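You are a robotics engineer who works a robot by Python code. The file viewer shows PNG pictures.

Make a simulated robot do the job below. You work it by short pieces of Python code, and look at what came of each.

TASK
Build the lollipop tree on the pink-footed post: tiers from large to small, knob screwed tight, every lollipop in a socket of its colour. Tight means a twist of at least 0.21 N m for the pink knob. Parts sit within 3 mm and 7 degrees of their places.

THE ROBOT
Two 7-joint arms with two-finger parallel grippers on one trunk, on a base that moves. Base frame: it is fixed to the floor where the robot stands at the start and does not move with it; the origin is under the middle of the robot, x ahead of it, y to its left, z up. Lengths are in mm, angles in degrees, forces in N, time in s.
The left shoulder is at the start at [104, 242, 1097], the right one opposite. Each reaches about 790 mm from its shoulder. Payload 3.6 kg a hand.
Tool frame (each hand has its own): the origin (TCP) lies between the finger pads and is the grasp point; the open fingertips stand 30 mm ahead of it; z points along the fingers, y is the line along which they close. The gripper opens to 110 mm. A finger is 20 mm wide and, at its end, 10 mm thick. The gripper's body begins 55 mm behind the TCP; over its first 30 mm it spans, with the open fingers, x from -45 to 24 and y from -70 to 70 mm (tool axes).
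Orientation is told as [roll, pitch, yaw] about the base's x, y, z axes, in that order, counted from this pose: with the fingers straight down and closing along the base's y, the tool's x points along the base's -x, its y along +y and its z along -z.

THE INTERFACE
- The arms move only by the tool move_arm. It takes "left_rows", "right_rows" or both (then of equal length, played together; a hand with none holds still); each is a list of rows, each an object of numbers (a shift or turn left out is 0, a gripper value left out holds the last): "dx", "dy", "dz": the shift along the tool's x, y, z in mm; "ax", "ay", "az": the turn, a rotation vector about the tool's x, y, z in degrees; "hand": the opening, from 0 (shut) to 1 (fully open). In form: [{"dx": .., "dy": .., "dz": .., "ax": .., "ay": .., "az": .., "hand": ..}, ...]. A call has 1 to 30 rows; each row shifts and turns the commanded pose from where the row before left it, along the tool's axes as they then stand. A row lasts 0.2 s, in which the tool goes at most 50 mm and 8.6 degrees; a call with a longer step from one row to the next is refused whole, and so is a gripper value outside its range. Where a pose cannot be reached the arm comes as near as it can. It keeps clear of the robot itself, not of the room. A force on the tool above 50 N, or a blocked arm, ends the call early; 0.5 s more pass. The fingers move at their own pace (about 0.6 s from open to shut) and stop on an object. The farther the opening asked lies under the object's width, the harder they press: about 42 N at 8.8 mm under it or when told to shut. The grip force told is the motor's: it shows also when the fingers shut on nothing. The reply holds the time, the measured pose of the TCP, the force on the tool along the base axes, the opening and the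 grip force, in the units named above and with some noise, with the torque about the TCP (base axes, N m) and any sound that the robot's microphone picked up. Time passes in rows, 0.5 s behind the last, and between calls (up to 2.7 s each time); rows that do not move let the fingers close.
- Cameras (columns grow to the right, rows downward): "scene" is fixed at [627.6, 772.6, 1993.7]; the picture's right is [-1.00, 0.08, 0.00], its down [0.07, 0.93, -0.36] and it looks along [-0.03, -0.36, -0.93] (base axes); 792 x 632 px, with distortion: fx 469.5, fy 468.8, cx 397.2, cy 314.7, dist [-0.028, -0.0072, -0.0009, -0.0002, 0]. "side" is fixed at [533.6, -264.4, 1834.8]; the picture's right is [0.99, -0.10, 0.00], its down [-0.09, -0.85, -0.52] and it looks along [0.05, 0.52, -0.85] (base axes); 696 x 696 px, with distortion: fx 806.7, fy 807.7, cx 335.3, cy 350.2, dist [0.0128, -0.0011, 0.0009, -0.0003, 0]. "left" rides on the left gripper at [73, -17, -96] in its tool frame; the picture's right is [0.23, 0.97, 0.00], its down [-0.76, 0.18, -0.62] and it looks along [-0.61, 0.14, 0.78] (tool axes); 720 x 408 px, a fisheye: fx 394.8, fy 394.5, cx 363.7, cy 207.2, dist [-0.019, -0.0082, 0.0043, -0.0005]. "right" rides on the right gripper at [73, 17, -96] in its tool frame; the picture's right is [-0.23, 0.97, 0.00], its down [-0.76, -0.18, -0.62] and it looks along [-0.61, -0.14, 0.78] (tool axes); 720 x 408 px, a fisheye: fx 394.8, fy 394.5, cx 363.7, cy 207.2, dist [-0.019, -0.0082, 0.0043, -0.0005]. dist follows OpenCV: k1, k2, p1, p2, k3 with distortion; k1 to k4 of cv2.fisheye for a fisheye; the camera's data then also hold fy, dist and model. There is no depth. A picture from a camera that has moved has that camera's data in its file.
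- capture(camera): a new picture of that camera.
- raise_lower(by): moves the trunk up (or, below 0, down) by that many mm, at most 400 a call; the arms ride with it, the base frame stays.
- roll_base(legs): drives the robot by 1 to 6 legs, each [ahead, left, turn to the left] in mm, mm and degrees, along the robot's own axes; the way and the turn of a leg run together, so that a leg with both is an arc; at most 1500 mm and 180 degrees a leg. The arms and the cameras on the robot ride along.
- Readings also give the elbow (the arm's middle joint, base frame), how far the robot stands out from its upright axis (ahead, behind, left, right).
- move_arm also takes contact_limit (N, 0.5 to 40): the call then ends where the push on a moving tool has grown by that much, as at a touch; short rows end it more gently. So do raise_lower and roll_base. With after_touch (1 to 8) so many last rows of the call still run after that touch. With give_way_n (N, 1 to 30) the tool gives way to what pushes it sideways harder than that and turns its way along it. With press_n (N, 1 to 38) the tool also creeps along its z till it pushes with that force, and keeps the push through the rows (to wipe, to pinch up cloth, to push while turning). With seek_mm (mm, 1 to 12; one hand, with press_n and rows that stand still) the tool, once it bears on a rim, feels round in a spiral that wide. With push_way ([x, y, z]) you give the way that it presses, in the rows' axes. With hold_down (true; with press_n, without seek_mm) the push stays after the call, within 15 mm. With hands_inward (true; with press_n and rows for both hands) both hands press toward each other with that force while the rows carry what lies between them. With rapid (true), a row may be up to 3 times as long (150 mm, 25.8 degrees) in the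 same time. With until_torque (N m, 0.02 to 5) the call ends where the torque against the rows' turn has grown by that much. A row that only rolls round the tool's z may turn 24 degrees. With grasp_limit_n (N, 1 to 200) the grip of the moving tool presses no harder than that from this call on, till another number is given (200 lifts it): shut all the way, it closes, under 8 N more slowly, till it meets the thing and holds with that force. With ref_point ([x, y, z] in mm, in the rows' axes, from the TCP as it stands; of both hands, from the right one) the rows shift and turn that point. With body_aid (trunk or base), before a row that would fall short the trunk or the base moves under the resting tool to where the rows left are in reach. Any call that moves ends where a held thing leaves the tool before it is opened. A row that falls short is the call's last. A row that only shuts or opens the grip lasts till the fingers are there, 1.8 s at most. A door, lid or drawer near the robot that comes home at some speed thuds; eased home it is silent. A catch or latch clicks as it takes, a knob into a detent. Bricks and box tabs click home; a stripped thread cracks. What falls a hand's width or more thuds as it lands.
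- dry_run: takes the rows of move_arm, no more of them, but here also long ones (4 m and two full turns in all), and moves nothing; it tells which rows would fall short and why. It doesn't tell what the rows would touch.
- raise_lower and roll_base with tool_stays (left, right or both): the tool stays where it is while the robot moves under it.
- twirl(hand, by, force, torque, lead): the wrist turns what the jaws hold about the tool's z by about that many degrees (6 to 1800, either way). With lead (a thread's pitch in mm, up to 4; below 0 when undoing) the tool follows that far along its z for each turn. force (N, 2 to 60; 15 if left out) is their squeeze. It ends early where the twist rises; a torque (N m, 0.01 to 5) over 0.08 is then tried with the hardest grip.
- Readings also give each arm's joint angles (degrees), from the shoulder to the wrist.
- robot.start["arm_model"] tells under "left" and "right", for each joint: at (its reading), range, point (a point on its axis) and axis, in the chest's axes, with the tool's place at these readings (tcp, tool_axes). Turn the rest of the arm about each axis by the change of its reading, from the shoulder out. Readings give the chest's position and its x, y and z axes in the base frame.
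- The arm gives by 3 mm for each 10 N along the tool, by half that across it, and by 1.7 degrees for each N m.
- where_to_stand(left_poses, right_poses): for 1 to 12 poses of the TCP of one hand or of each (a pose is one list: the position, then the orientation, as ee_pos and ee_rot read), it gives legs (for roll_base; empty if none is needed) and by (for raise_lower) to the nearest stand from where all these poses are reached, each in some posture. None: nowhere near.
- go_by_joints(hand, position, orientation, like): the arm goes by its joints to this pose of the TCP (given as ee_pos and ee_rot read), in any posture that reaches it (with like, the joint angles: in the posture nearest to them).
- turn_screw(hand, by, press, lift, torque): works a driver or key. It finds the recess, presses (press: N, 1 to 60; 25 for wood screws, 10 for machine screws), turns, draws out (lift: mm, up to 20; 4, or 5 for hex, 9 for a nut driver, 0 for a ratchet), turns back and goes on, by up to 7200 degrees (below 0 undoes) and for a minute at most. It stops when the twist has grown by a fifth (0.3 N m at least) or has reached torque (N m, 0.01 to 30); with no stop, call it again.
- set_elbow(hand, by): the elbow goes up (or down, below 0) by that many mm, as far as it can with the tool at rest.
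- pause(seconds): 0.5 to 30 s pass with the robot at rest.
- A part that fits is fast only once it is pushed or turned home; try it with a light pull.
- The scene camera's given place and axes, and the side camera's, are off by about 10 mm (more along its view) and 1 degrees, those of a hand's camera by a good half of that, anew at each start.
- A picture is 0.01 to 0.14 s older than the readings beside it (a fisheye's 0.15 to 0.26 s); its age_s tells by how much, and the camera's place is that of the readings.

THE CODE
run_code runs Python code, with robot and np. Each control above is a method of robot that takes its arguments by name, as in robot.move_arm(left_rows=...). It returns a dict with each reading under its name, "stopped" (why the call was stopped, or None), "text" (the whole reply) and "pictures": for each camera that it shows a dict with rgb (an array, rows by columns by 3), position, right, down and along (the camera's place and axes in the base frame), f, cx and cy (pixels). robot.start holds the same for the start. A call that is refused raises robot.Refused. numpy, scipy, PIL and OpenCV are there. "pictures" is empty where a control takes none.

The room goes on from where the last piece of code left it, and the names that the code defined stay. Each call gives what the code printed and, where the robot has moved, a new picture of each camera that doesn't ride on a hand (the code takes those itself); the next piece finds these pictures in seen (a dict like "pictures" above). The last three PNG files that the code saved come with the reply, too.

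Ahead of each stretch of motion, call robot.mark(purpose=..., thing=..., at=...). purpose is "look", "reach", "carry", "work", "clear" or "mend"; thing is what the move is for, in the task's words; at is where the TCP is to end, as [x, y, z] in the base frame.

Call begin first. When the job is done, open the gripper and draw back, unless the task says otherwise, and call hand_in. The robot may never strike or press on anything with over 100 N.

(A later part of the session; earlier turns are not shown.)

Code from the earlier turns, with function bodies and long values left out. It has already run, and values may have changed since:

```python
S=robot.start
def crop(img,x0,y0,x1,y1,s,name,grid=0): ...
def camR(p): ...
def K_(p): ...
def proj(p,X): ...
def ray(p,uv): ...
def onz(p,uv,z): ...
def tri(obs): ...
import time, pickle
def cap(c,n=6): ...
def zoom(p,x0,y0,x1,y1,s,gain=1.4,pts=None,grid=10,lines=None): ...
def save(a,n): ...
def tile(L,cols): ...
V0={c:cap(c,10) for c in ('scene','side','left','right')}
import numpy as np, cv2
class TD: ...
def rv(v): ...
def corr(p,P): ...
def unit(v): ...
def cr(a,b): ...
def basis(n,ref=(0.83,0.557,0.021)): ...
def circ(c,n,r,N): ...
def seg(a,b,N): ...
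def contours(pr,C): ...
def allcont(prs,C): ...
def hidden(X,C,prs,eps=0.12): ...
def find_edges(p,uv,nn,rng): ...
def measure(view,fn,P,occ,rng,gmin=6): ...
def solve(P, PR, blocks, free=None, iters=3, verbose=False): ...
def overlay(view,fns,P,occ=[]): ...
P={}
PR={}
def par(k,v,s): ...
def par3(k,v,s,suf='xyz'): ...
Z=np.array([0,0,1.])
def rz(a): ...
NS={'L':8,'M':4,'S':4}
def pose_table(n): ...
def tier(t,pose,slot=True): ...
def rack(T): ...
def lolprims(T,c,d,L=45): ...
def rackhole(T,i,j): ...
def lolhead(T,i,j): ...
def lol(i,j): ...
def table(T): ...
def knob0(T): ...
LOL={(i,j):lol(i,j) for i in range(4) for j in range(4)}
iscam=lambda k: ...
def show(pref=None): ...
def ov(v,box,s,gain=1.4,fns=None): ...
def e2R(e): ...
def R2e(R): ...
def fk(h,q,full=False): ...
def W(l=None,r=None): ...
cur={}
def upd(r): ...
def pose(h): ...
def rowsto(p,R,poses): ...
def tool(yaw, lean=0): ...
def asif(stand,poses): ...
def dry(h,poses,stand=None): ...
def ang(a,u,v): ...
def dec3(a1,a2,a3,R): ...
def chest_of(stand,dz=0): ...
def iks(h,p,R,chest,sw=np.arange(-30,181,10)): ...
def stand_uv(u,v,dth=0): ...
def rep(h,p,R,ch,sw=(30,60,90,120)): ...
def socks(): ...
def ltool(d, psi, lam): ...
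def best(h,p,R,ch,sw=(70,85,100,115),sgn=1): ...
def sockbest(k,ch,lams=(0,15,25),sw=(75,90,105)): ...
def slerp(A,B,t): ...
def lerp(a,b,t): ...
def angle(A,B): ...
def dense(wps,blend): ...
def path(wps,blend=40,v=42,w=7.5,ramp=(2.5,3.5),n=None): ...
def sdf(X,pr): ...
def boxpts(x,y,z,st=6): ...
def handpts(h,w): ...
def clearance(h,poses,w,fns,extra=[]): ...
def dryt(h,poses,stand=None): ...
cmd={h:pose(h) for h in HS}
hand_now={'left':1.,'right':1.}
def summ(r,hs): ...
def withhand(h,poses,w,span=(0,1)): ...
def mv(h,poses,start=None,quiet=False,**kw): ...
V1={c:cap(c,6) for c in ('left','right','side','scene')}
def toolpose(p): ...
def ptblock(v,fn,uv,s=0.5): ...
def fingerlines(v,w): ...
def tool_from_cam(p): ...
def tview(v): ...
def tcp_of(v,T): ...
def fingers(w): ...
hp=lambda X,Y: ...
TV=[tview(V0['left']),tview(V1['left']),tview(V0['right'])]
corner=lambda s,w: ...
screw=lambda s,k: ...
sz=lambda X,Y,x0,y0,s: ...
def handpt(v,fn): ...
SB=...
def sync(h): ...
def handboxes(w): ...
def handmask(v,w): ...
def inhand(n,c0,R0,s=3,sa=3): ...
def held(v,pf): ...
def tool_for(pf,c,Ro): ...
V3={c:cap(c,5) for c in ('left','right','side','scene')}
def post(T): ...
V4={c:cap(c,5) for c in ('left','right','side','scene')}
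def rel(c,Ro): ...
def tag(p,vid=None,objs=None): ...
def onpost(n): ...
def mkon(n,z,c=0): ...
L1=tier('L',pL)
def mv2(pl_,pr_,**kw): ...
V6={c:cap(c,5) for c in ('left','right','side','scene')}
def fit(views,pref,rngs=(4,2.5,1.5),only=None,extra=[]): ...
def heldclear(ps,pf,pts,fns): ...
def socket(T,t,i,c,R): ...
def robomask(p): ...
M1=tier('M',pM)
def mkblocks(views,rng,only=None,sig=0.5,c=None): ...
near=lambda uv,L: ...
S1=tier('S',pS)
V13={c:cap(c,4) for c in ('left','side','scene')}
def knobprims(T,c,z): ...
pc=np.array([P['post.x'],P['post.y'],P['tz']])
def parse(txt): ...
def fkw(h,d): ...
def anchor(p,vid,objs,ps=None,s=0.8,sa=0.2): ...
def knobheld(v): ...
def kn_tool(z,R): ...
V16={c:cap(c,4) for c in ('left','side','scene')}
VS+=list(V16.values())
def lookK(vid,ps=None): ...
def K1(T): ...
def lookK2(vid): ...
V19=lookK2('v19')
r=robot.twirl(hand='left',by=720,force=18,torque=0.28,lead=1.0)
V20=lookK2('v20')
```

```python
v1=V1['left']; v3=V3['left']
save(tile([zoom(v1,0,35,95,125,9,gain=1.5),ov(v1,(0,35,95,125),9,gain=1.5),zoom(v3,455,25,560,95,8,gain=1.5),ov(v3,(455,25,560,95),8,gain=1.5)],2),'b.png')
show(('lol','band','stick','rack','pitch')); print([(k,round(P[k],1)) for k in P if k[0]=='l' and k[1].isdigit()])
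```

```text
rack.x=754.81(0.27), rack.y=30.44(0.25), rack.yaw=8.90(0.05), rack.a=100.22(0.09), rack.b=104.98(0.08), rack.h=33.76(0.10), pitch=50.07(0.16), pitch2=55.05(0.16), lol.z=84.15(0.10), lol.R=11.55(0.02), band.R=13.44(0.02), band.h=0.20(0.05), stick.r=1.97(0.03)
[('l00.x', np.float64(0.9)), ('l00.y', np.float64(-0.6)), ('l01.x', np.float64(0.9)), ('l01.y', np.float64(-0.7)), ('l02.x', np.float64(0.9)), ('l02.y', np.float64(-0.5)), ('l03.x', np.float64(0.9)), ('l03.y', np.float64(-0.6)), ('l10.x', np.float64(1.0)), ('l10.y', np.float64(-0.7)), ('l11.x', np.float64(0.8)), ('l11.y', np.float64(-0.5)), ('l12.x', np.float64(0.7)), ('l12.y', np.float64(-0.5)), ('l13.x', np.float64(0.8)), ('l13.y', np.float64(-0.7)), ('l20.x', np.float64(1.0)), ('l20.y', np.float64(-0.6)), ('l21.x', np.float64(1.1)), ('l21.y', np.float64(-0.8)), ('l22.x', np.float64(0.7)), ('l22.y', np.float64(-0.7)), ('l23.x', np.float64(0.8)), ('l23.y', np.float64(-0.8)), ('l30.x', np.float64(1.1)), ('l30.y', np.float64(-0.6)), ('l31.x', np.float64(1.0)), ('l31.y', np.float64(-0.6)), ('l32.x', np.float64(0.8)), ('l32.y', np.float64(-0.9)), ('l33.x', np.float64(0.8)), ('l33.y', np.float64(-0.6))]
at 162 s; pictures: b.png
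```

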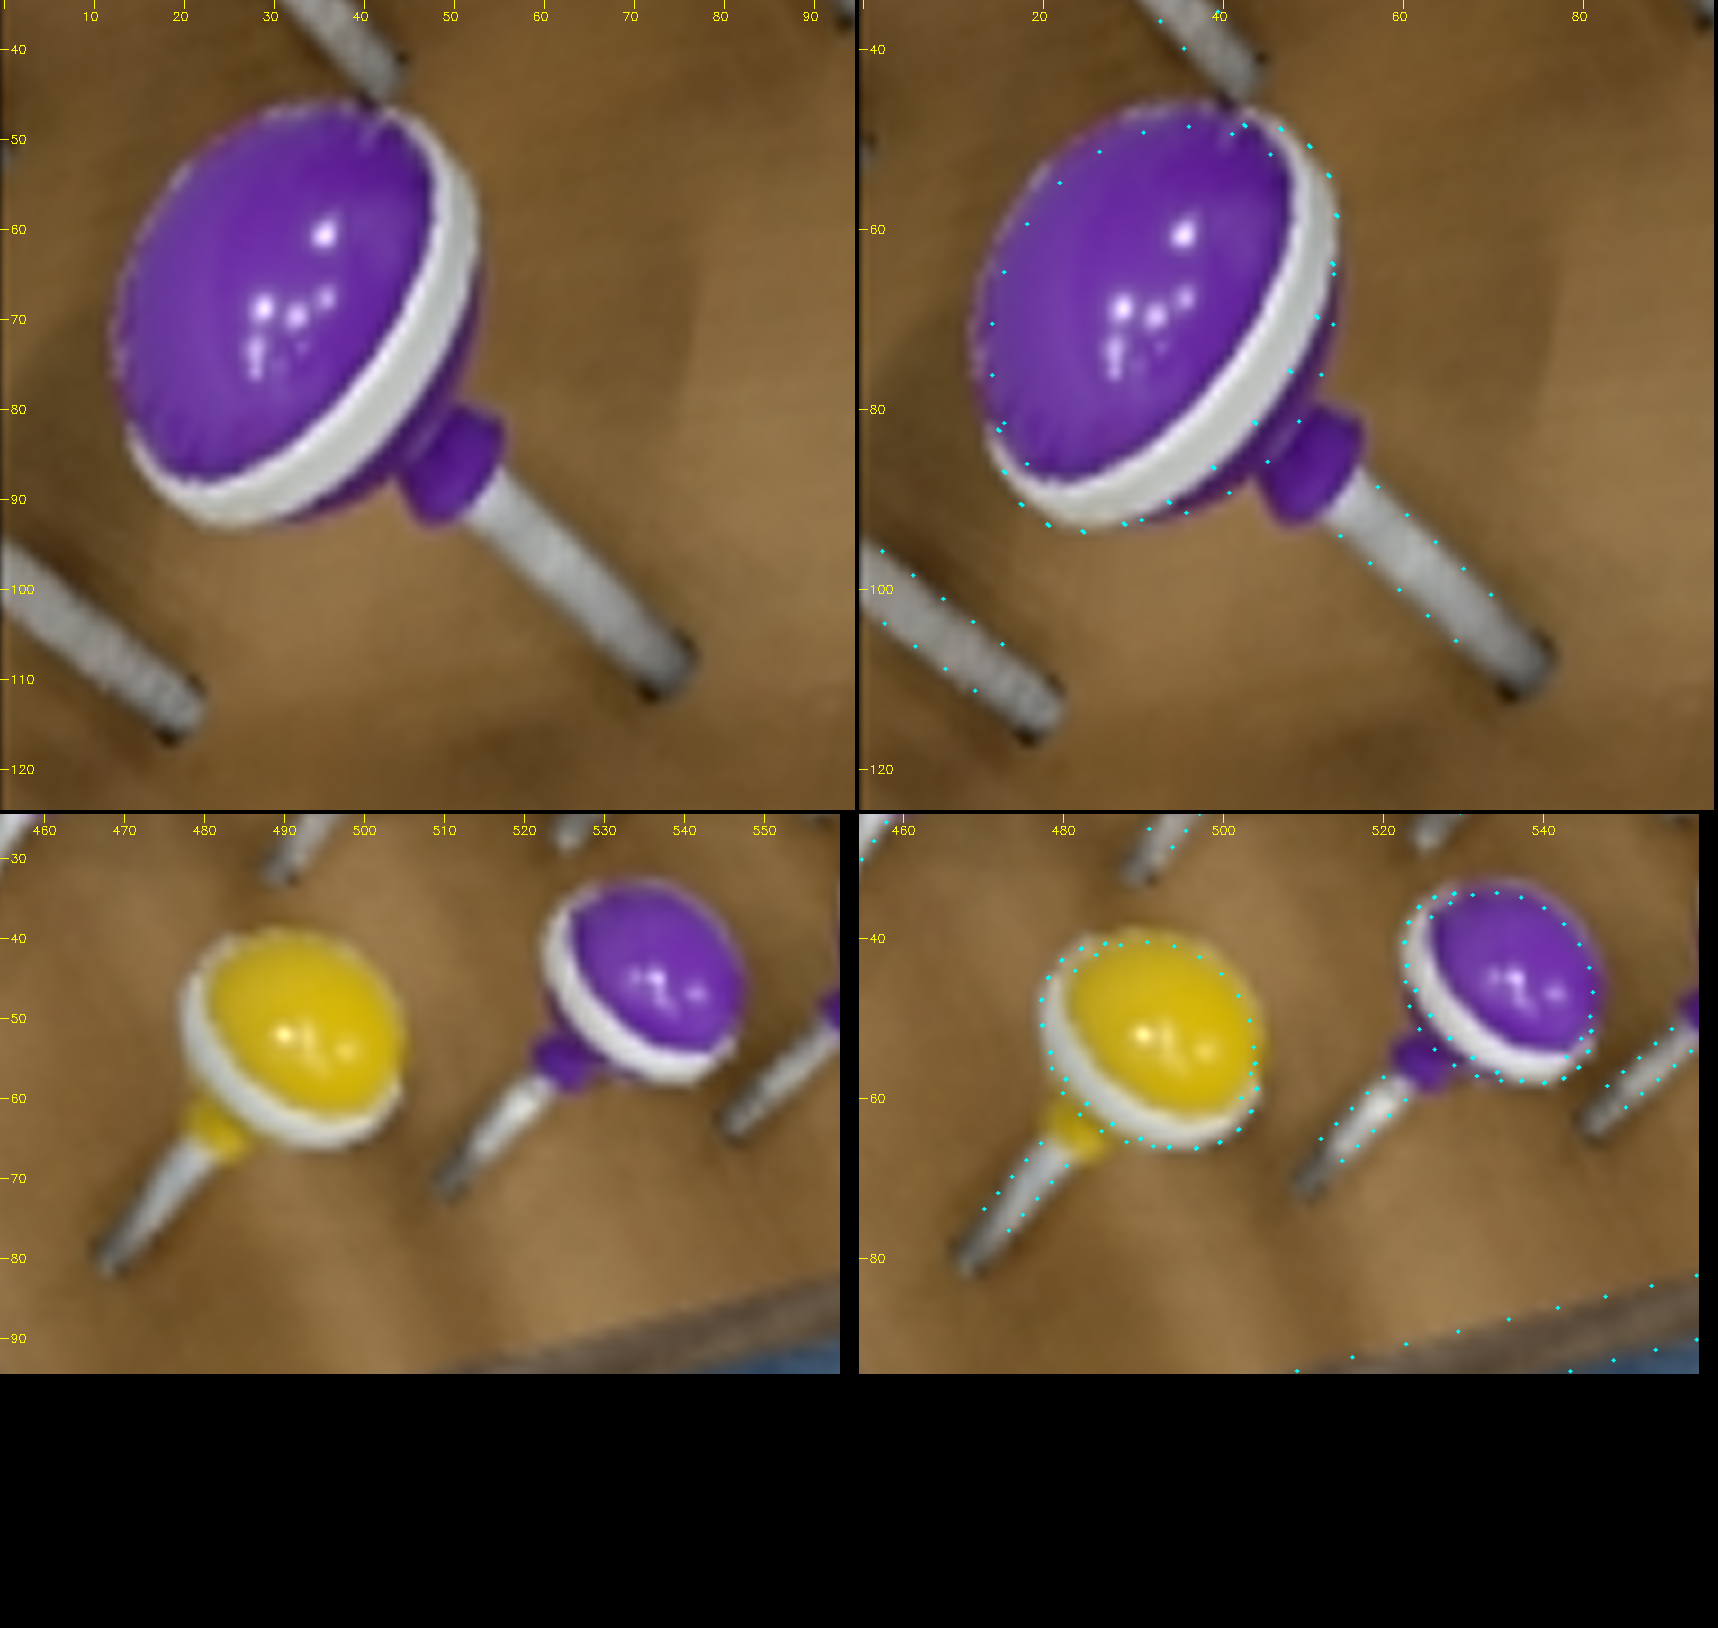

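```python
for k,x,s in [('lol.z',85.7,3),('lol.R',12.5,0.5),('band.R',13.2,0.4),('band.h',4,0.05),('col.r',3.7,0.5),('col.l',19,2),('stick.r',2,0.05),('lean.x',0,1),('lean.y',0,1),('lo.x',0.8,2),('lo.y',-0.6,2)]: par(k,x,s)
for i in range(4):
    for j in range(4): par(f'l{i}{j}.x',0,0.4);par(f'l{i}{j}.y',0,0.4)
def lolprims(T,c,d,L=45,tip=False):
    return [('sph',c,T['lol.R'],dict(N=32)),('cyl',c-d*T['band.h']/2,c+d*T['band.h']/2,T['band.R'],dict(N=32,e='ab')),('cyl',c-d*T['col.l'],c-d*13,T['col.r'],dict(e='as',M=2,N=10)),('cyl',c-d*L,c-d*T['col.l'],T['stick.r'],dict(e='as' if tip else 's',M=14 if tip else 7,N=12))]
def lolhead(T,i,j):
    h=rackhole(T,i,j); h[2]=T['tz']+T['lol.z']; return h+np.array([T[f'l{i}{j}.x']+T['lo.x'],T[f'l{i}{j}.y']+T['lo.y'],0])
def lol(i,j):
    def fn(T): return lolprims(T,lolhead(T,i,j),rv([-T['lean.y'],T['lean.x'],0])@Z)
    fn.ij=(i,j); return fn
old={f:k for k,f in LOL.items()}; LOL={k:lol(*k) for k in LOL}
nearv=[V1['left'],V3['left'],V4['left'],V6['right']]
for x in VS: x['objs']=[(LOL[old[f]] if f in old else f) for f in x['objs'] if (f not in old or any(x is y for y in nearv))]
V6['right']['objs']=[rack,table]+list(LOL.values())
fit(nearv,('lol','band','col','lean','lo.','l0','l1','l2','l3'),rngs=(2.5,2,1.5),only=list(LOL.values()))
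show(('lol','band','col','lean','lo.'))
# tiers after tightening
pL2=mkon('L2',24,0);pM2=mkon('M2',74.4,-180);pS2=mkon('S2',124.3,-180)
for a,b in (('L2','L1'),('M2','M1'),('S2','S1')):
    for c in 'xyzabc': P[a+'.'+c]=P[b+'.'+c]
L2=tier('L',pL2);M2=tier('M',pM2);S2=tier('S',pS2)
V20['scene']=tag(cap('scene',3)); 
for c in V20: V20[c]['objs']=[K1,S2,M2,L2,post]+([table] if c=='left' else [])
fit(list(V20.values()),('v20','L2','M2','S2','K1'),rngs=(3,2,1.5)); show(('L1','L2','M1','M2','S1','S2'))
save(tile([ov(v1,(0,35,95,125),8,gain=1.5),ov(v3,(455,25,560,95),8,gain=1.5),ov(V6['right'],(260,20,380,150),6,gain=1.8),ov(V6['right'],(390,10,520,130),6,gain=1.8)],2),'a.png')
```

```text
lol.z=85.76(0.05), lol.R=11.46(0.03), band.R=12.47(0.02), band.h=4.44(0.04), col.r=3.59(0.05), col.l=20.80(0.11), lean.x=1.24(0.09), lean.y=-0.60(0.10), lo.x=0.64(0.11), lo.y=-0.22(0.11)
L1.x=0.51(0.05), L1.y=0.06(0.06), L1.z=23.95(0.10), L1.a=-0.09(0.05), L1.b=0.07(0.05), L1.c=0.29(0.20), M1.x=0.35(0.07), M1.y=0.08(0.09), M1.z=74.54(0.15), M1.a=0.08(0.13), M1.b=-0.01(0.11), M1.c=-180.33(0.20), S1.x=0.25(0.11), S1.y=0.22(0.15), S1.z=124.21(0.21), S1.a=0.04(0.21), S1.b=0.15(0.22), S1.c=-179.53(0.27), L2.x=0.44(0.09), L2.y=0.01(0.14), L2.z=23.98(0.18), L2.a=-0.04(0.17), L2.b=0.28(0.14), L2.c=0.37(0.07), M2.x=0.25(0.10), M2.y=0.10(0.14), M2.z=74.53(0.22), M2.a=0.09(0.23), M2.b=0.17(0.19), M2.c=-180.41(0.11), S2.x=0.37(0.08), S2.y=-0.09(0.12), S2.z=124.47(0.18), S2.a=-0.13(0.16), S2.b=0.02(0.13), S2.c=-179.87(0.11)
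at 162 s; pictures: a.png
```

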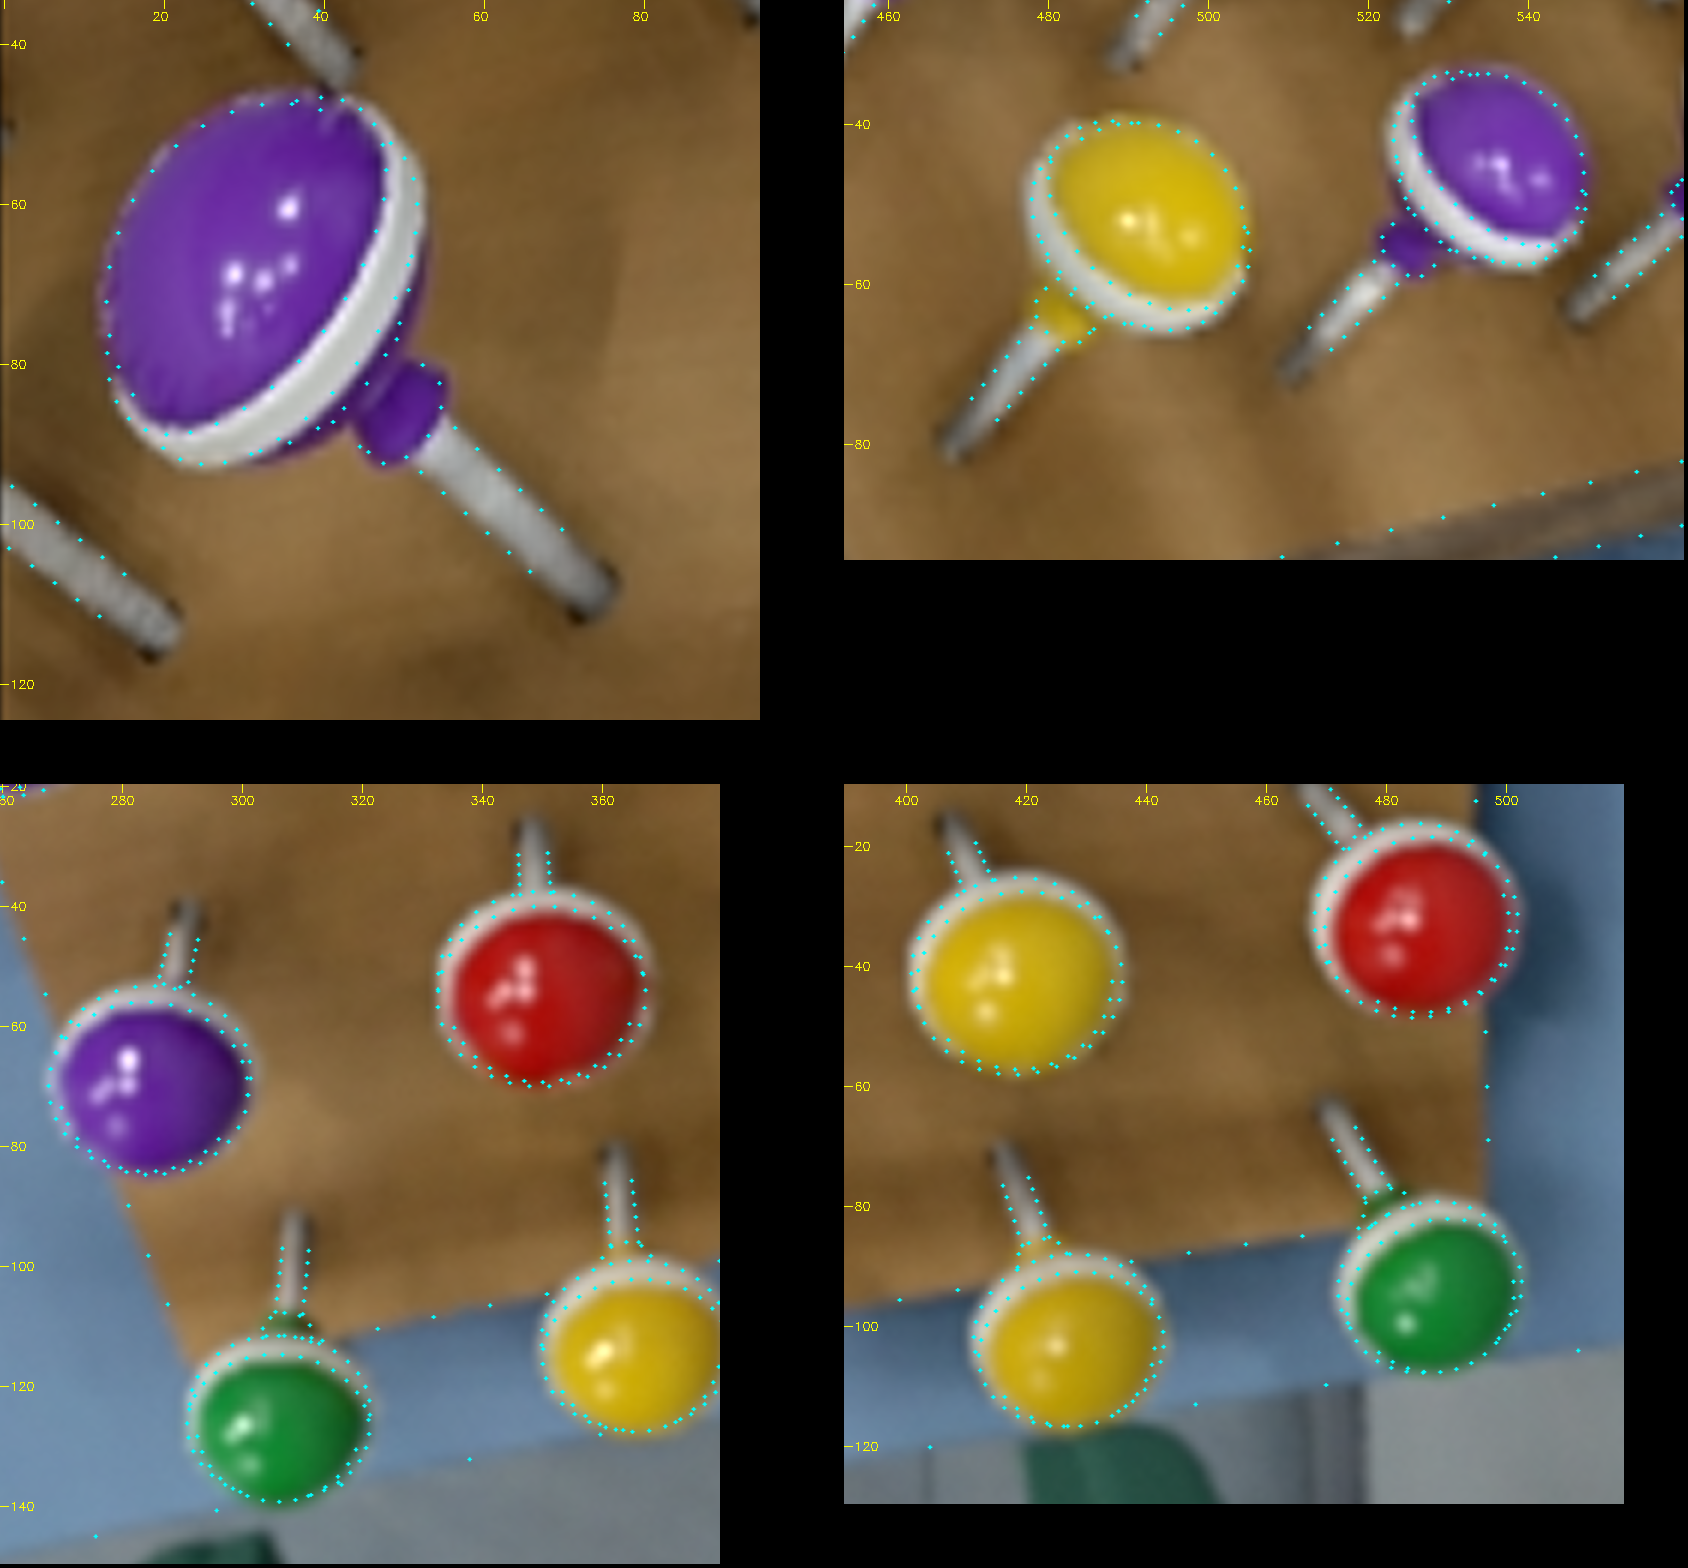

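```python
for k,x in [('lol.R',11.9),('band.R',12.8),('band.h',4.2),('col.l',20.8),('col.r',3.6)]: P[k]=x; PR[k]=(x,0.02)
par('lol.L',78,6)
chest=(np.array(cur['chest position']),np.array(cur['chest axes']).T)
TP={'L':pL2,'M':pM2,'S':pS2}
def sockw(T,k): return socket(T,k[0],k[1],*TP[k[0]](T))
T=TD(P); SK={(t,i):sockw(T,(t,i)) for t in 'LMS' for i in range(NS[t])}
AZ={k:float(np.degrees(np.arctan2(d[1],d[0]))) for k,(m,d) in SK.items()}
# socket colours from the pictures
def colname(c):
    r_,g,b=c
    if r_>1.6*b and g>1.5*b and g>0.55*r_: return 'Y' if r_>g else 'G'
    if g>r_ and g>b: return 'G'
    return 'P' if b>r_ else 'R'
SC={}
for k,(m,d) in SK.items():
    o=[]
    for x in (V13['side'],V13['scene'],V16['left'],V19['left'],V20['left']):
        q=corr(x,P); X=m-d*4; prs=[pr for f in (L2,M2,S2,K1) for pr in f(T)]
        w=unit(q['position']-X)
        if hidden((X+w*9)[None],q['position'],prs)[0]: continue
        u,vv_=np.round(proj(q,X)[0]).astype(int)
        if 2<u<x['rgb'].shape[1]-2 and 2<vv_<x['rgb'].shape[0]-2 and not x['mask'][vv_,u]: o.append(colname(x['rgb'][vv_-1:vv_+2,u-1:u+2].mean((0,1))))
    SC[k]=max(set(o),key=o.count); print(k,round(AZ[k]),''.join(o))
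LC={}
for ij in LOL:
    u,vv_=np.round(proj(corr(V0['side'],P),lolhead(T,*ij))[0]).astype(int); LC[ij]=colname(np.median(V0['side']['rgb'][vv_-4:vv_+5,u-4:u+5].reshape(-1,3),0))
print(LC)
GZ=16; LAM=20
def hpose(hd,R): return hd-R[:,2]*GZ,R
psis=np.arange(-330,31,15)
print('          ',' '.join(f'{p:4d}' for p in psis))
MS={};MR={}
for k,(m,d) in SK.items():
    MS[k]=np.array([min(best('right',*hpose(m+d*L_,ltool(d,ps_,LAM)),chest,(80,95,110))[0] for L_ in (53,100)) for ps_ in psis])
    print(f'{k[0]}{k[1]}{SC[k]}@{AZ[k]:5.0f} ',' '.join(f'{x:4.0f}' if x>0 else '   .' for x in MS[k]))
for ij in LOL:
    MR[ij]=np.array([min(best('right',*hpose(lolhead(T,*ij)+Z*L_,tool(ps_,LAM)),chest,(80,95,110))[0] for L_ in (0,110)) for ps_ in psis])
    print(ij,LC[ij],' ',' '.join(f'{x:4.0f}' if x>0 else '   .' for x in MR[ij]))
```

```text
('L', 0) 121 RR
('L', 1) 166 YYY
('L', 2) -148 GGYG
('L', 3) -103 PP
('L', 4) -58 RR
('L', 5) -13 YYY
('L', 6) 31 GGG
('L', 7) 76 P
('M', 0) -82 GGG
('M', 1) 8 RRR
('M', 2) 98 GG
('M', 3) -172 RRRRR
('S', 0) -36 PPP
('S', 1) 54 YYYY
('S', 2) 143 PPPP
('S', 3) -127 YYYR
{(0, 0): 'G', (0, 1): 'P', (0, 2): 'P', (0, 3): 'Y', (1, 0): 'Y', (1, 1): 'R', (1, 2): 'R', (1, 3): 'P', (2, 0): 'Y', (2, 1): 'Y', (2, 2): 'P', (2, 3): 'R', (3, 0): 'G', (3, 1): 'R', (3, 2): 'G', (3, 3): 'G'}
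           -330 -315 -300 -285 -270 -255 -240 -225 -210 -195 -180 -165 -150 -135 -120 -105  -90  -75  -60  -45  -30  -15    0   15   30
L0R@  121     8   11    8    .    9   19   18   17   15   11    8    3    .    .    .    .    .    .    .    .    .    .    2    5    8
L1Y@  166     0    4    9    9   10    1   15   19   23   27   26   23   20   17   14   11    9    4    .    .    .    .    .    .    0
L2G@ -148     .    .    .    .    .    .    .    .    .    0    3    6    8    9   10    9    8    7    4    2    .    .    .    .    .
L3P@ -103     .    .    .    .    .    2    6    9   12   14   16   17   17   16   15   12    9    6    2    .    .    .    .    .    .
L4R@  -58    19    9    .   20   31   35   40   44   48   52   50   50   51   50   50   48   44   39   35   30   26   23   20   19   19
L5Y@  -13     7    .    8   28   45   44   37   29   21   11    .    .    .    .    .    .   14   25   33   37   41   42   34   21    7
L6G@   31     0    1   15   28   22   12    .    .    .    .    .    .    .    .    .    .    .    .    .    .    .   11   13    5    0
L7P@   76     2    .   11   16   15   14   11    5    .    .    .    .    .    .    .    .    .    .    .    .    .    .    1    6    2
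M0G@  -82     6    7    9    .   15   19   23   28   31   35   37   39   39   39   37   35   32   28   24   20   15   12    9    7    6
M1R@    8    10    .    1   18   37   45   38   31   23   13    .    .    .    .    .    .    .    .   12   24   29   33   33   23   10
M2G@   98    18    8    0   11   21   25   24   22   19   14   10    .    .    .    .    .    .    .    .    .    .    4   12   15   18
M3R@ -172     4    2    1    1    3    6    9   13   17   21   25   28   31   32   30   28   25   20   17   15   14   11   10    7    4
S0P@  -36    24    9    .   10   31   43   48   51   48   44   38   36   30   26   25   26   29   34   35   34   38   40   36   33   24
S1Y@   54     8    4    7   20   34   32   30   26   20    .    .    .    .    .    .    .    .    .    .    .    .   14   22   17    8
S2P@  143    27   23   11    5   17   25   36   35   33   30   27   24   17    5    .    .    .    .    .    .    .    1   13   22   27
S3Y@ -127     2    1    2    4    .   10   14   18   22   26   29   31   32   33   33   31   29   26   22   18   14   10    7    4    2
(0, 0) G      .    .    .    .   15   31   21   13   19   14    9    6    6    9   13   18   15    6    5    8    .    .    .    .    .
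(0, 1) P      .    .    .    6   31   37   28   18   22   20   14   10    7    8   11   16   19   19   12    9   10   12    .    .    .
(0, 2) P      1   19   29   34   38   42   34   24   28   26   19   14   13   14   13   13   18   19   19   21   14   18    8    .    1
(0, 3) Y      .    8   24   28   33   37   39   31   35   31   24   18   20   21   21   21   21   20   19   20   18   16   15    8    .
(1, 0) Y     21   27   35   41   39   29   27   23   15   14   15   15   14   13   13   15   19   20   19   11   14    2    .    6   21
(1, 1) R     14   32   44   47   43   35   27   31   22   15   16   17   17   16   15   15   18   20   21   22   16   10    .    .   14
(1, 2) R      4   22   41   46   47   40   31   34   28   20   19   20   21   21   20   19   18   19   20   22   24   21   14    .    4
(1, 3) P      0   12   31   40   45   44   36   38   34   25   23   24   25   26   26   25   25   23   22   20   23   26   22    7    0
(2, 0) Y     27   47   45   37   29   20   10    .    .    .    .    .   11   21   21   18   17   21   23   27   21    8    .    8   27
(2, 1) Y     17   36   49   48   41   34   27   20   15   12   13   15   18   23   23   21   19   20   22   25   28   16    1    .   17
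(2, 2) P      8   26   46   50   46   37   37   30   23   23   20   18   19   23   26   25   24   22   22   23   26   23   10    .    8
(2, 3) R      .   17   36   49   49   42   41   36   27   27   24   21   20   22   26   29   28   27   25   25   24   28   17    6    .
(3, 0) G     32   34   25   13    .    .    .    .    .    .    .    .    .    .    .   11   23   21   25   27   16    7    .   13   32
(3, 1) R     22   42   37   29   18    3    .    .    .    .    .    .    .    .    6   20   26   24   23   26   23   11    .    3   22
(3, 2) G     13   32   46   38   30   20    8    .    .    .    .    .    .    .   13   24   29   27   25   25   28   18    8    1   13
(3, 3) G      5   23   43   45   37   29   19    8    .    .    .    .    .    3   15   25   31   30   29   27   27   24   16    .    5
at 162 s; pictures: none, as the robot has not moved
```

```python
PLAN=[(('L',4),-100,(3,1),-95),(('L',3),-135,(2,2),-125),(('L',2),-125,(3,0),-100),(('L',1),-175,(2,0),-130),(('L',0),-230,(1,1),-232),(('L',7),-260,(0,1),-255),(('L',6),-278,(3,2),-280),(('L',5),-262,(1,0),-265),
(('M',1),-252,(1,2),-255),(('M',2),-250,(3,3),-260),(('M',3),-190,(2,3),-215),(('M',0),-195,(0,0),-235),(('S',3),-180,(0,3),-195),(('S',0),-205,(1,3),-205),(('S',2),-220,(0,2),-220),(('S',1),-255,(2,1),-255)]
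assert all(SC[k]==LC[ij] for k,_,ij,_ in PLAN) and len({x[0] for x in PLAN})==16 and len({x[2] for x in PLAN})==16
OUT=53.  # head centre above the mouth when seated (to be measured)
def chain(a,b,r,st=4):
    n=int(np.linalg.norm(b-a)/st)+2; return np.c_[a+(b-a)*np.linspace(0,1,n)[:,None],np.full(n,r)]
def obstacles(inrack,placed,skip=None):
    T=TD(P); o=[]
    for t in 'LMS':
        c,R=TP[t](T)
        for r_ in np.arange(P[t+'.R']-4,10,-9): o.append(np.c_[circ(c+Z*4,Z,r_,int(r_*0.9)+4)[0],np.full(int(r_*0.9)+4,4.5)])
        o.append(chain(c+Z*16,c+Z*(P[t+'.H']-8),17))
        for i in range(NS[t]):
            if (t,i)==skip: continue
            m,d=sockw(T,(t,i)); o.append(chain(m-d*25,m-d*2,6.8))
    o.append(chain(pc+Z*168,pc+Z*192,14.5))
    for k in placed:
        m,d=sockw(T,k); o+=[np.r_[m+d*OUT,13.3][None],chain(m,m+d*(OUT-12),3.5)]
    for ij in inrack:
        hd=lolhead(T,*ij); o+=[np.r_[hd,13.3][None],chain(hd-Z*50,hd-Z*12,3.5,6)]
    return np.vstack(o)
def hboxes(h,w):
    cy=-18 if h=='left' else 18; B=lambda x,y,z:(np.mean([x,y,z],1),np.abs(np.diff([x,y,z],axis=1))[:,0]/2)
    o=[B((-45,24),(-62,62),(-105,-55)),B((-45,-20),(-22,22),(-110,-50)),B((-45,45),(-45,45),(-240,-105)),B((58,96),(cy-19,cy+19),(-124,-84)),B((20,70),(cy-12,cy+12),(-135,-100))]
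    for s in (1,-1): o+=[B((-10,10),(s*w/2,s*(w/2+10.5)),(0,30)),B((-10.5,10.5),(s*w/2,s*(w/2+15.5)),(-48,4)),B((-13,13),(s*w/2,s*(w/2+17)),(-55,-45))]
    return np.array([b[0] for b in o]),np.array([b[1] for b in o])
def clr(ps,w,O,h='right',lolh=None):
    C,H=hboxes(h,w); out=[]
    for x in ps:
        p,R=x[0],x[1]; X=(O[:,:3]-p)@R; k=np.linalg.norm(X-[0,0,-50],axis=1)<260; a=b=99.
        if k.any():
            X=X[k]; r_=O[k,3]; q=np.abs(X[:,None,:]-C)-H
            a=float(((np.linalg.norm(np.maximum(q,0),axis=2)+np.minimum(q.max(2),0)).min(1)-r_).min())
            if lolh is not None:
                c,d=lolh; t=np.clip((c-X)@d,0,P['lol.L']); b=float(min((np.linalg.norm(X-(c-t[:,None]*d),axis=1)-r_).min()-2,(np.linalg.norm(X-c,axis=1)-r_).min()-13))
        out.append((a,b))
    return np.array(out)
inrack=set(LOL); placed=[]
ir=set(LOL); pl2=[]; ENV=[]
for k,pS_,ij,pR_ in PLAN:
    m,d=SK[k]; R=ltool(d,pS_,LAM); ps=[hpose(m+d*L_,R) for L_ in (OUT,OUT+20,OUT+45)]; ENV+=ps
    a=clr(ps,36,obstacles([],pl2))[:,0]; ir.discard(ij)
    b=clr([hpose(lolhead(T,*ij)+Z*L_,tool(pR_,LAM)) for L_ in (0,15,30)],36,obstacles(ir,[]))[:,0]
    print(k,ij,'tilt',round(np.degrees(np.arccos(-R[2,2]))),'tree',a.round(),'rack',b.round()); pl2.append(k)
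EP=np.vstack([p+X[::7]@R.T for p,R in ENV for X in handpts('right',36).values()]); EP=np.c_[EP,np.zeros(len(EP))]
tp=np.array([m+d*L_ for m,d in SK.values() for L_ in (0,OUT+12)]+[pc+Z*250])
vl=corr(tview(V20['left']),P); hm=handmask(V20['left'],42); rng_=np.random.default_rng(0); res=[]
for _ in range(6000):
    p=np.array([rng_.uniform(480,720),rng_.uniform(620,820),rng_.uniform(930,1080)]); ps_=rng_.uniform(130,230); R=tool(ps_,rng_.uniform(-25,25))@rv([rng_.uniform(-35,35),0,0])
    X=(tp-p)@R; uv=proj(vl,X)
    if uv.min()<8 or uv[:,0].max()>712 or uv[:,1].max()>400 or hm[uv[:,1].astype(int),uv[:,0].astype(int)].any(): continue
    C,H=hboxes('left',42); q=np.abs(((EP[:,:3]-p)@R)[:,None,:]-C)-H; c=np.linalg.norm(np.maximum(q,0),axis=2).min()
    if c<90: continue
    mg=best('left',p,R,chest)[0]
    if mg<15: continue
    cp=p+R@vl['position']; dv=pc+Z*110-cp; res.append((np.linalg.norm(dv)+0.6*angle(R,pose('left')[1]),np.linalg.norm(dv),np.degrees(np.arcsin(-unit(dv)[2])),c,mg,p,R,uv.mean(0)))
res.sort(key=lambda x:x[0])
for x in res[:8]: print(np.round(x[:5]),x[5].round(),R2e(x[6]).round(),x[7].round())
```

```text
('L', 4) (3, 1) tilt 19 tree [19. 29. 50.] rack [ 7.  7. 14.]
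('L', 3) (2, 2) tilt 15 tree [29. 42. 54.] rack [ 9.  9. 17.]
('L', 2) (3, 0) tilt 12 tree [17. 32. 46.] rack [ 6.  6. 14.]
('L', 1) (2, 0) tilt 11 tree [13. 32. 46.] rack [11. 11. 18.]
('L', 0) (1, 1) tilt 9 tree [13. 31. 45.] rack [ 4.  6. 14.]
('L', 7) (0, 1) tilt 13 tree [18. 32. 46.] rack [29. 29. 33.]
('L', 6) (3, 2) tilt 22 tree [25. 32. 49.] rack [26. 25. 30.]
('L', 5) (1, 0) tilt 40 tree [17. 32. 48.] rack [ 6.  8. 12.]
('M', 1) (1, 2) tilt 32 tree [11. 20. 38.] rack [ 8.  8. 13.]
('M', 2) (3, 3) tilt 5 tree [20. 28. 47.] rack [ 7.  8. 13.]
('M', 3) (2, 3) tilt 7 tree [17. 25. 45.] rack [11. 10. 17.]
('M', 0) (0, 0) tilt 35 tree [10. 19. 37.] rack [68. 72. 74.]
('S', 3) (0, 3) tilt 17 tree [12. 27. 49.] rack [ 7. 14. 18.]
('S', 0) (1, 3) tilt 38 tree [23. 37. 55.] rack [30. 32. 35.]
('S', 2) (0, 2) tilt 2 tree [28. 40. 54.] rack [61. 74. 87.]
('S', 1) (2, 1) tilt 16 tree [13. 28. 49.] rack [99. 99. 99.]
[477. 413.  24.  97.  47.] [ 566.  712. 1007.] [  31.   20. -175.] [597. 172.]
[480. 417.  26.  97.  56.] [ 576.  710. 1030.] [  26.    7. -177.] [597. 159.]
[481. 419.  20. 105.  50.] [645. 710. 985.] [  31.   21. -178.] [597. 237.]
[488. 418.  17. 104.  26.] [ 572.  721. 1020.] [  26.  -24. -174.] [608. 128.]
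[490. 429.  20. 104.  30.] [ 656.  712. 1001.] [ 29.   7. 179.] [583. 213.]
[492. 433.  27. 100.  57.] [ 580.  717. 1041.] [ 34.  23. 178.] [561. 133.]
[493. 427.  22. 106.  44.] [ 562.  726. 1025.] [  28.   -4. -175.] [602. 137.]
[495. 416.  13.  91.  44.] [510. 720. 962.] [  24.   -7. -153.] [607. 244.]
at 162 s; pictures: none, as the robot has not moved
```

```python
cmd['left']=tcp_of(V20['left'],TD(P)); p,R=cmd['left']; hand_now['left']=42/110
pk=(np.array([572,715,1020.]),e2R([28,10,-177]))
ps=path([(p,R),(p+Z*75,R),pk],blend=[(32,120)],v=42,w=8)
print(len(ps),dryt('left',ps),clr(ps,42,obstacles([],[]),'left')[:,0].round())
k,pS_,ij,pR_=PLAN[0]; RR=tool(pR_,LAM); g=hpose(lolhead(TD(P),*ij),RR)
pr=path([cmd['right'],(g[0]+Z*75,RR),(g[0]+Z*40,RR)],blend=[(60,30)],v=36)
pr+= [pr[-1]]
print(len(pr),dryt('right',pr+[g]),clr(pr,35,obstacles(inrack,[]))[:,0].round())
robot.mark(purpose='clear',thing='pink knob',at=pk[0].tolist())
r=mv('left',ps)
robot.mark(purpose='reach',thing='red lollipop',at=g[0].round().tolist())
r=mv('right',withhand('right',pr,35))
V21={c:cap(c,5) for c in ('left','right','side','scene')}
vl=anchor(V21['left'],'v21l',[K1,S2,M2,L2,post,table,rack],s=1); v=anchor(V21['right'],'v21',[rack,table]+list(LOL.values()),s=1)
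save(ov(vl,(0,0,720,408),2),'a.png'); save(ov(v,(0,0,720,408),2,gain=1.7),'b.png')
```

```text
19 every row is in reach [  6.   9.  28.  36.  47.  58.  72.  85. 100. 117. 130. 145. 162.  99.
  99.  99.  99.  99.  99.]
9 every row is in reach [133. 121. 102.  76.  52.  32.  20.  16.  16.]
t=166.0 stopped=None | left p=[575.2, 714.4, 1021.7] r=[28.0, 10.3, -177.1] F=[1.1, 0.4, 0.1] M=[0.0, 0.02, 0.01] w=41.9 gf=0.1 q=[121, 55, -99, 86, -84, 94, -15] | {"left joints allow a turn about the tool's z of": [150.0, -190.0]} | err [ 3.2 -0.6  1.7] [ 0.02 -0.3  -0.1 ]
t=168.6 stopped=None | right p=[833.1, 18.1, 959.7] r=[-0.1, -20.1, -94.9] F=[-0.4, 0.3, -0.5] M=[0.02, -0.03, -0.02] w=35.0 gf=0.0 q=[120, 44, -114, 57, -131, 119, -99] | {"right joints allow a turn about the tool's z of": [280.0, -80.0]} | err [-1.3 -2.1  0.4] [-0.09  0.1   0.07]
at 169 s; pictures: scene, side, a.png, b.png
```

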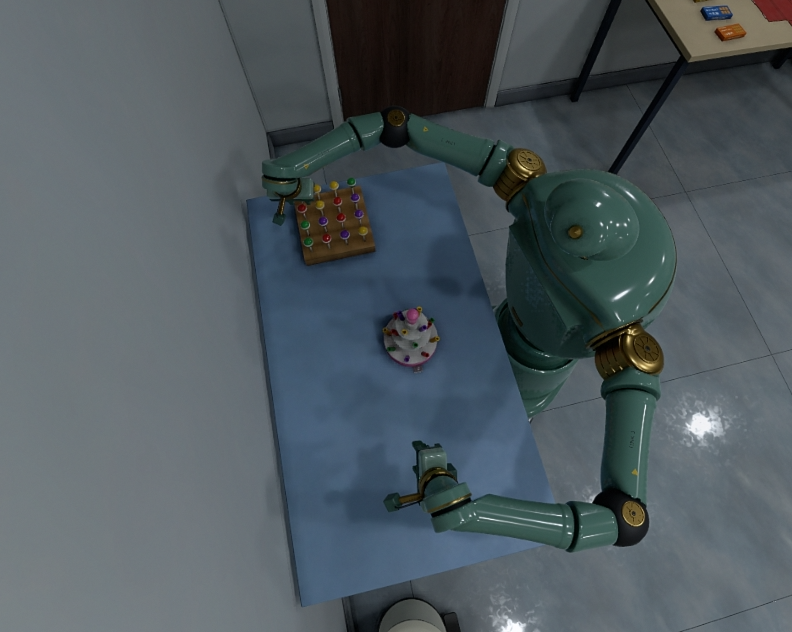

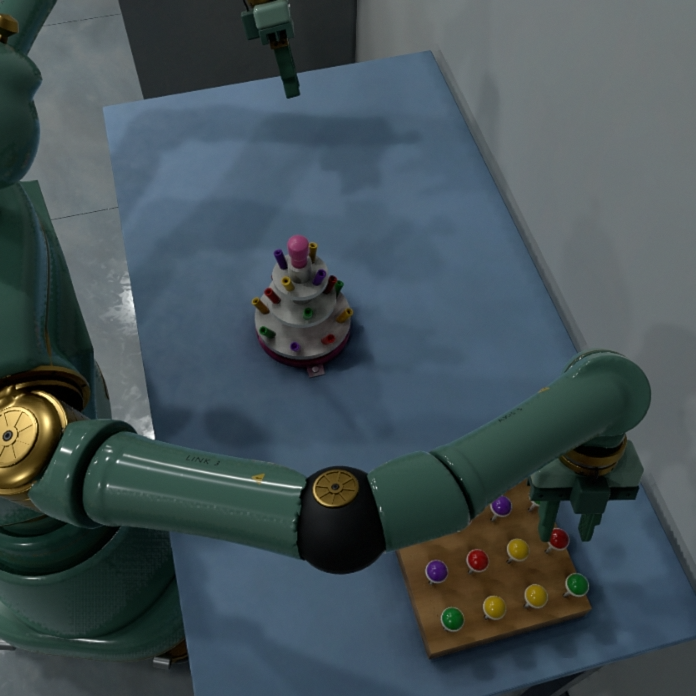

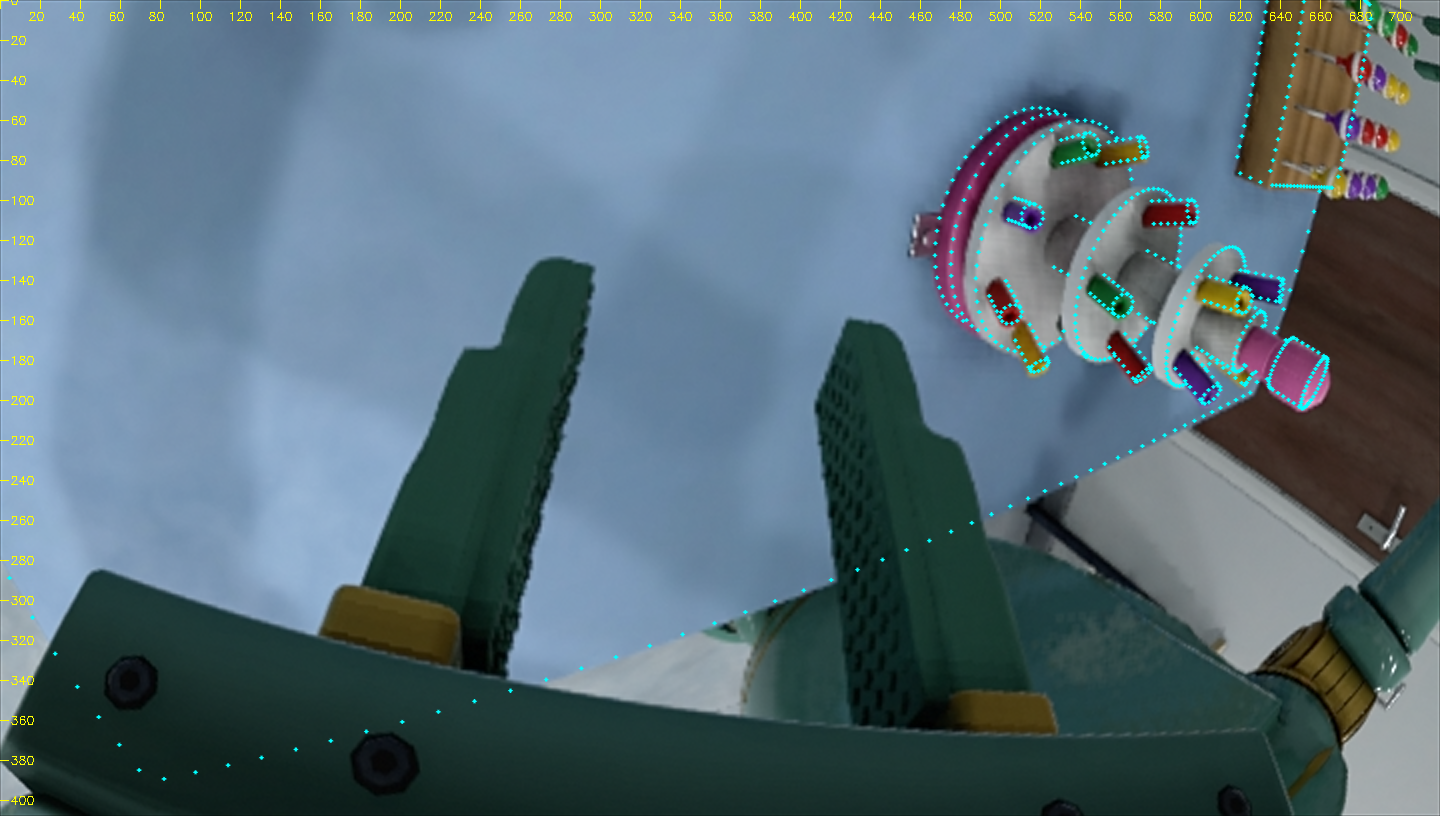

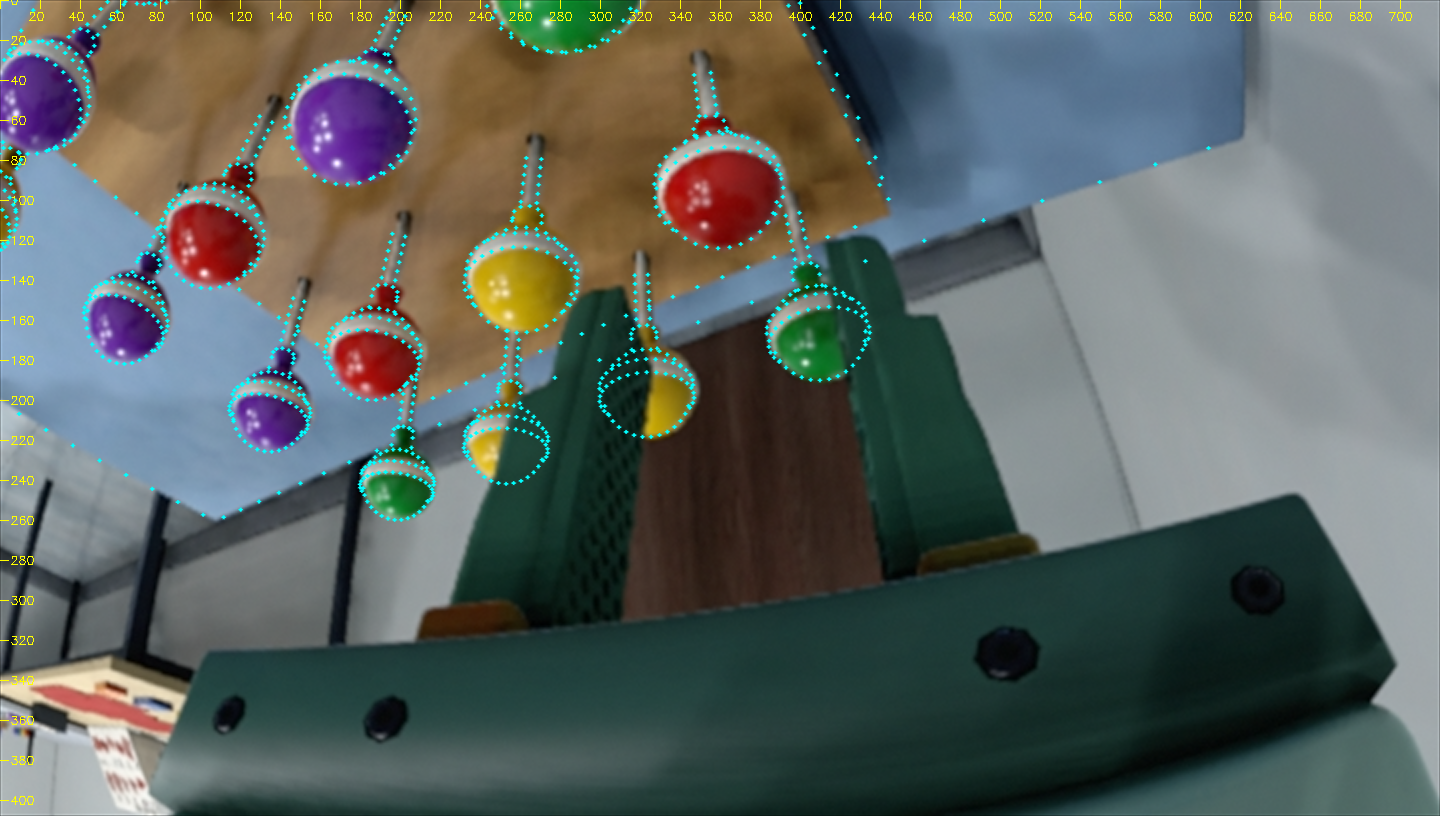

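```python
for k,s in [('lol.R',0.3),('band.R',0.3),('band.h',0.2),('col.l',1),('col.r',0.3)]: PR[k]=(P[k],s)
fit([v],('v21.',),rngs=(4,3,2)); fit([vl],('v21l',),rngs=(4,3,2))
fit([v],('v21.','lol','band','col','lean','lo.','l0','l1','l2','l3'),rngs=(2,1.5)); show(('v21','lol','band','col','lean','lo.'))
for k in ('lol.R','band.R','band.h','col.l','col.r'): PR[k]=(P[k],0.01)
for c in ('side','scene'): tag(V21[c],None,[K1,S2,M2,L2,post])
VS+=list(V20.values())+list(V21.values())
TV.append(tview(v)); TV[-1]['objs']=[fingers(35)]
t0=time.time(); sg,rs=solve(P,PR,mkblocks(VS,1.4)+mkblocks(TV,1.5,sig=0.8)+SB,iters=3); print(time.time()-t0)
show(('v21','right','lol','lean','lo.','L2','M2','S2','L.','M.','S.','post','tz','K1','rack')); print([(k,round(float(P[k]),1)) for k in P if k[0]=='l' and k[1].isdigit()])
pc=np.array([P['post.x'],P['post.y'],P['tz']])
save(ov(v,(220,10,450,230),6,gain=1.7),'a.png')
```

```text
lol.z=84.59(0.24), lol.R=12.02(0.03), band.R=12.43(0.03), band.h=5.38(0.05), col.r=3.59(0.06), col.l=20.34(0.11), lean.x=1.11(0.13), lean.y=-1.14(0.13), lo.x=1.87(0.25), lo.y=-1.05(0.30), lol.L=78.00(6.00), v21l.x=-0.49(0.22), v21l.y=-0.21(0.19), v21l.z=1.34(0.20), v21l.a=0.15(0.02), v21l.b=-0.30(0.03), v21l.c=0.22(0.03), v21.x=1.37(0.32), v21.y=-0.34(0.40), v21.z=-0.08(0.26), v21.a=0.12(0.06), v21.b=0.16(0.05), v21.c=-0.04(0.06)
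34.014256954193115
right.x=-0.90(0.15), right.y=-0.77(0.23), right.z=2.23(0.28), right.a=0.08(0.07), right.b=-0.46(0.06), right.c=0.08(0.05), tz=818.26(0.33), L.R=70.10(0.04), L.H=50.80(0.13), L.rt=68.36(0.04), L.ph=22.50(0.05), M.R=49.04(0.03), M.H=50.35(0.13), M.rt=46.00(0.04), M.ph=-0.00(0.05), S.R=37.97(0.03), S.H=34.59(0.12), S.rt=34.44(0.03), S.ph=45.00(0.05), post.x=561.70(0.16), post.y=394.88(0.16), post.yaw=98.50(0.18), post.l=17.74(0.10), post.w=9.95(0.08), post.h=154.13(0.97), rack.x=754.40(0.25), rack.y=30.37(0.24), rack.yaw=8.90(0.04), rack.a=100.17(0.07), rack.b=105.05(0.07), rack.h=33.75(0.09), lol.z=84.39(0.12), lol.R=12.02(0.01), L.tilt=28.25(0.11), L.zt=32.17(0.11), M.tilt=22.20(0.15), M.zt=33.05(0.13), S.tilt=18.19(0.14), S.zt=33.65(0.13), K1.z=158.16(0.21), K1.x=-0.11(0.07), K1.y=0.29(0.12), lean.x=1.62(0.06), lean.y=-0.87(0.06), lo.x=1.89(0.13), lo.y=-1.09(0.15), L2.x=0.41(0.07), L2.y=0.10(0.10), L2.z=24.09(0.13), L2.a=0.08(0.11), L2.b=0.22(0.08), L2.c=0.28(0.19), M2.x=0.30(0.07), M2.y=0.28(0.10), M2.z=74.40(0.15), M2.a=0.16(0.14), M2.b=0.11(0.11), M2.c=-180.52(0.20), S2.x=0.42(0.06), S2.y=0.15(0.10), S2.z=124.45(0.15), S2.a=0.06(0.12), S2.b=0.01(0.10), S2.c=-179.90(0.20), lol.L=78.00(6.00), v21l.x=-0.01(0.32), v21l.y=-0.25(0.33), v21l.z=1.59(0.33), v21l.a=0.20(0.04), v21l.b=-0.25(0.05), v21l.c=0.15(0.05), v21.x=1.16(0.32), v21.y=-0.23(0.37), v21.z=-0.65(0.26), v21.a=0.05(0.07), v21.b=0.28(0.06), v21.c=-0.02(0.07)
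[('l00.x', -0.2), ('l00.y', -0.1), ('l01.x', 0.0), ('l01.y', -0.1), ('l02.x', 0.2), ('l02.y', -0.1), ('l03.x', 0.1), ('l03.y', 0.0), ('l10.x', -0.2), ('l10.y', -0.1), ('l11.x', 0.1), ('l11.y', 0.0), ('l12.x', 0.1), ('l12.y', -0.0), ('l13.x', 0.1), ('l13.y', -0.1), ('l20.x', 0.1), ('l20.y', -0.0), ('l21.x', -0.1), ('l21.y', 0.0), ('l22.x', 0.0), ('l22.y', 0.0), ('l23.x', 0.1), ('l23.y', 0.1), ('l30.x', -0.1), ('l30.y', 0.2), ('l31.x', -0.0), ('l31.y', 0.1), ('l32.x', 0.0), ('l32.y', -0.1), ('l33.x', -0.0), ('l33.y', 0.1)]
at 169 s; pictures: a.png
```

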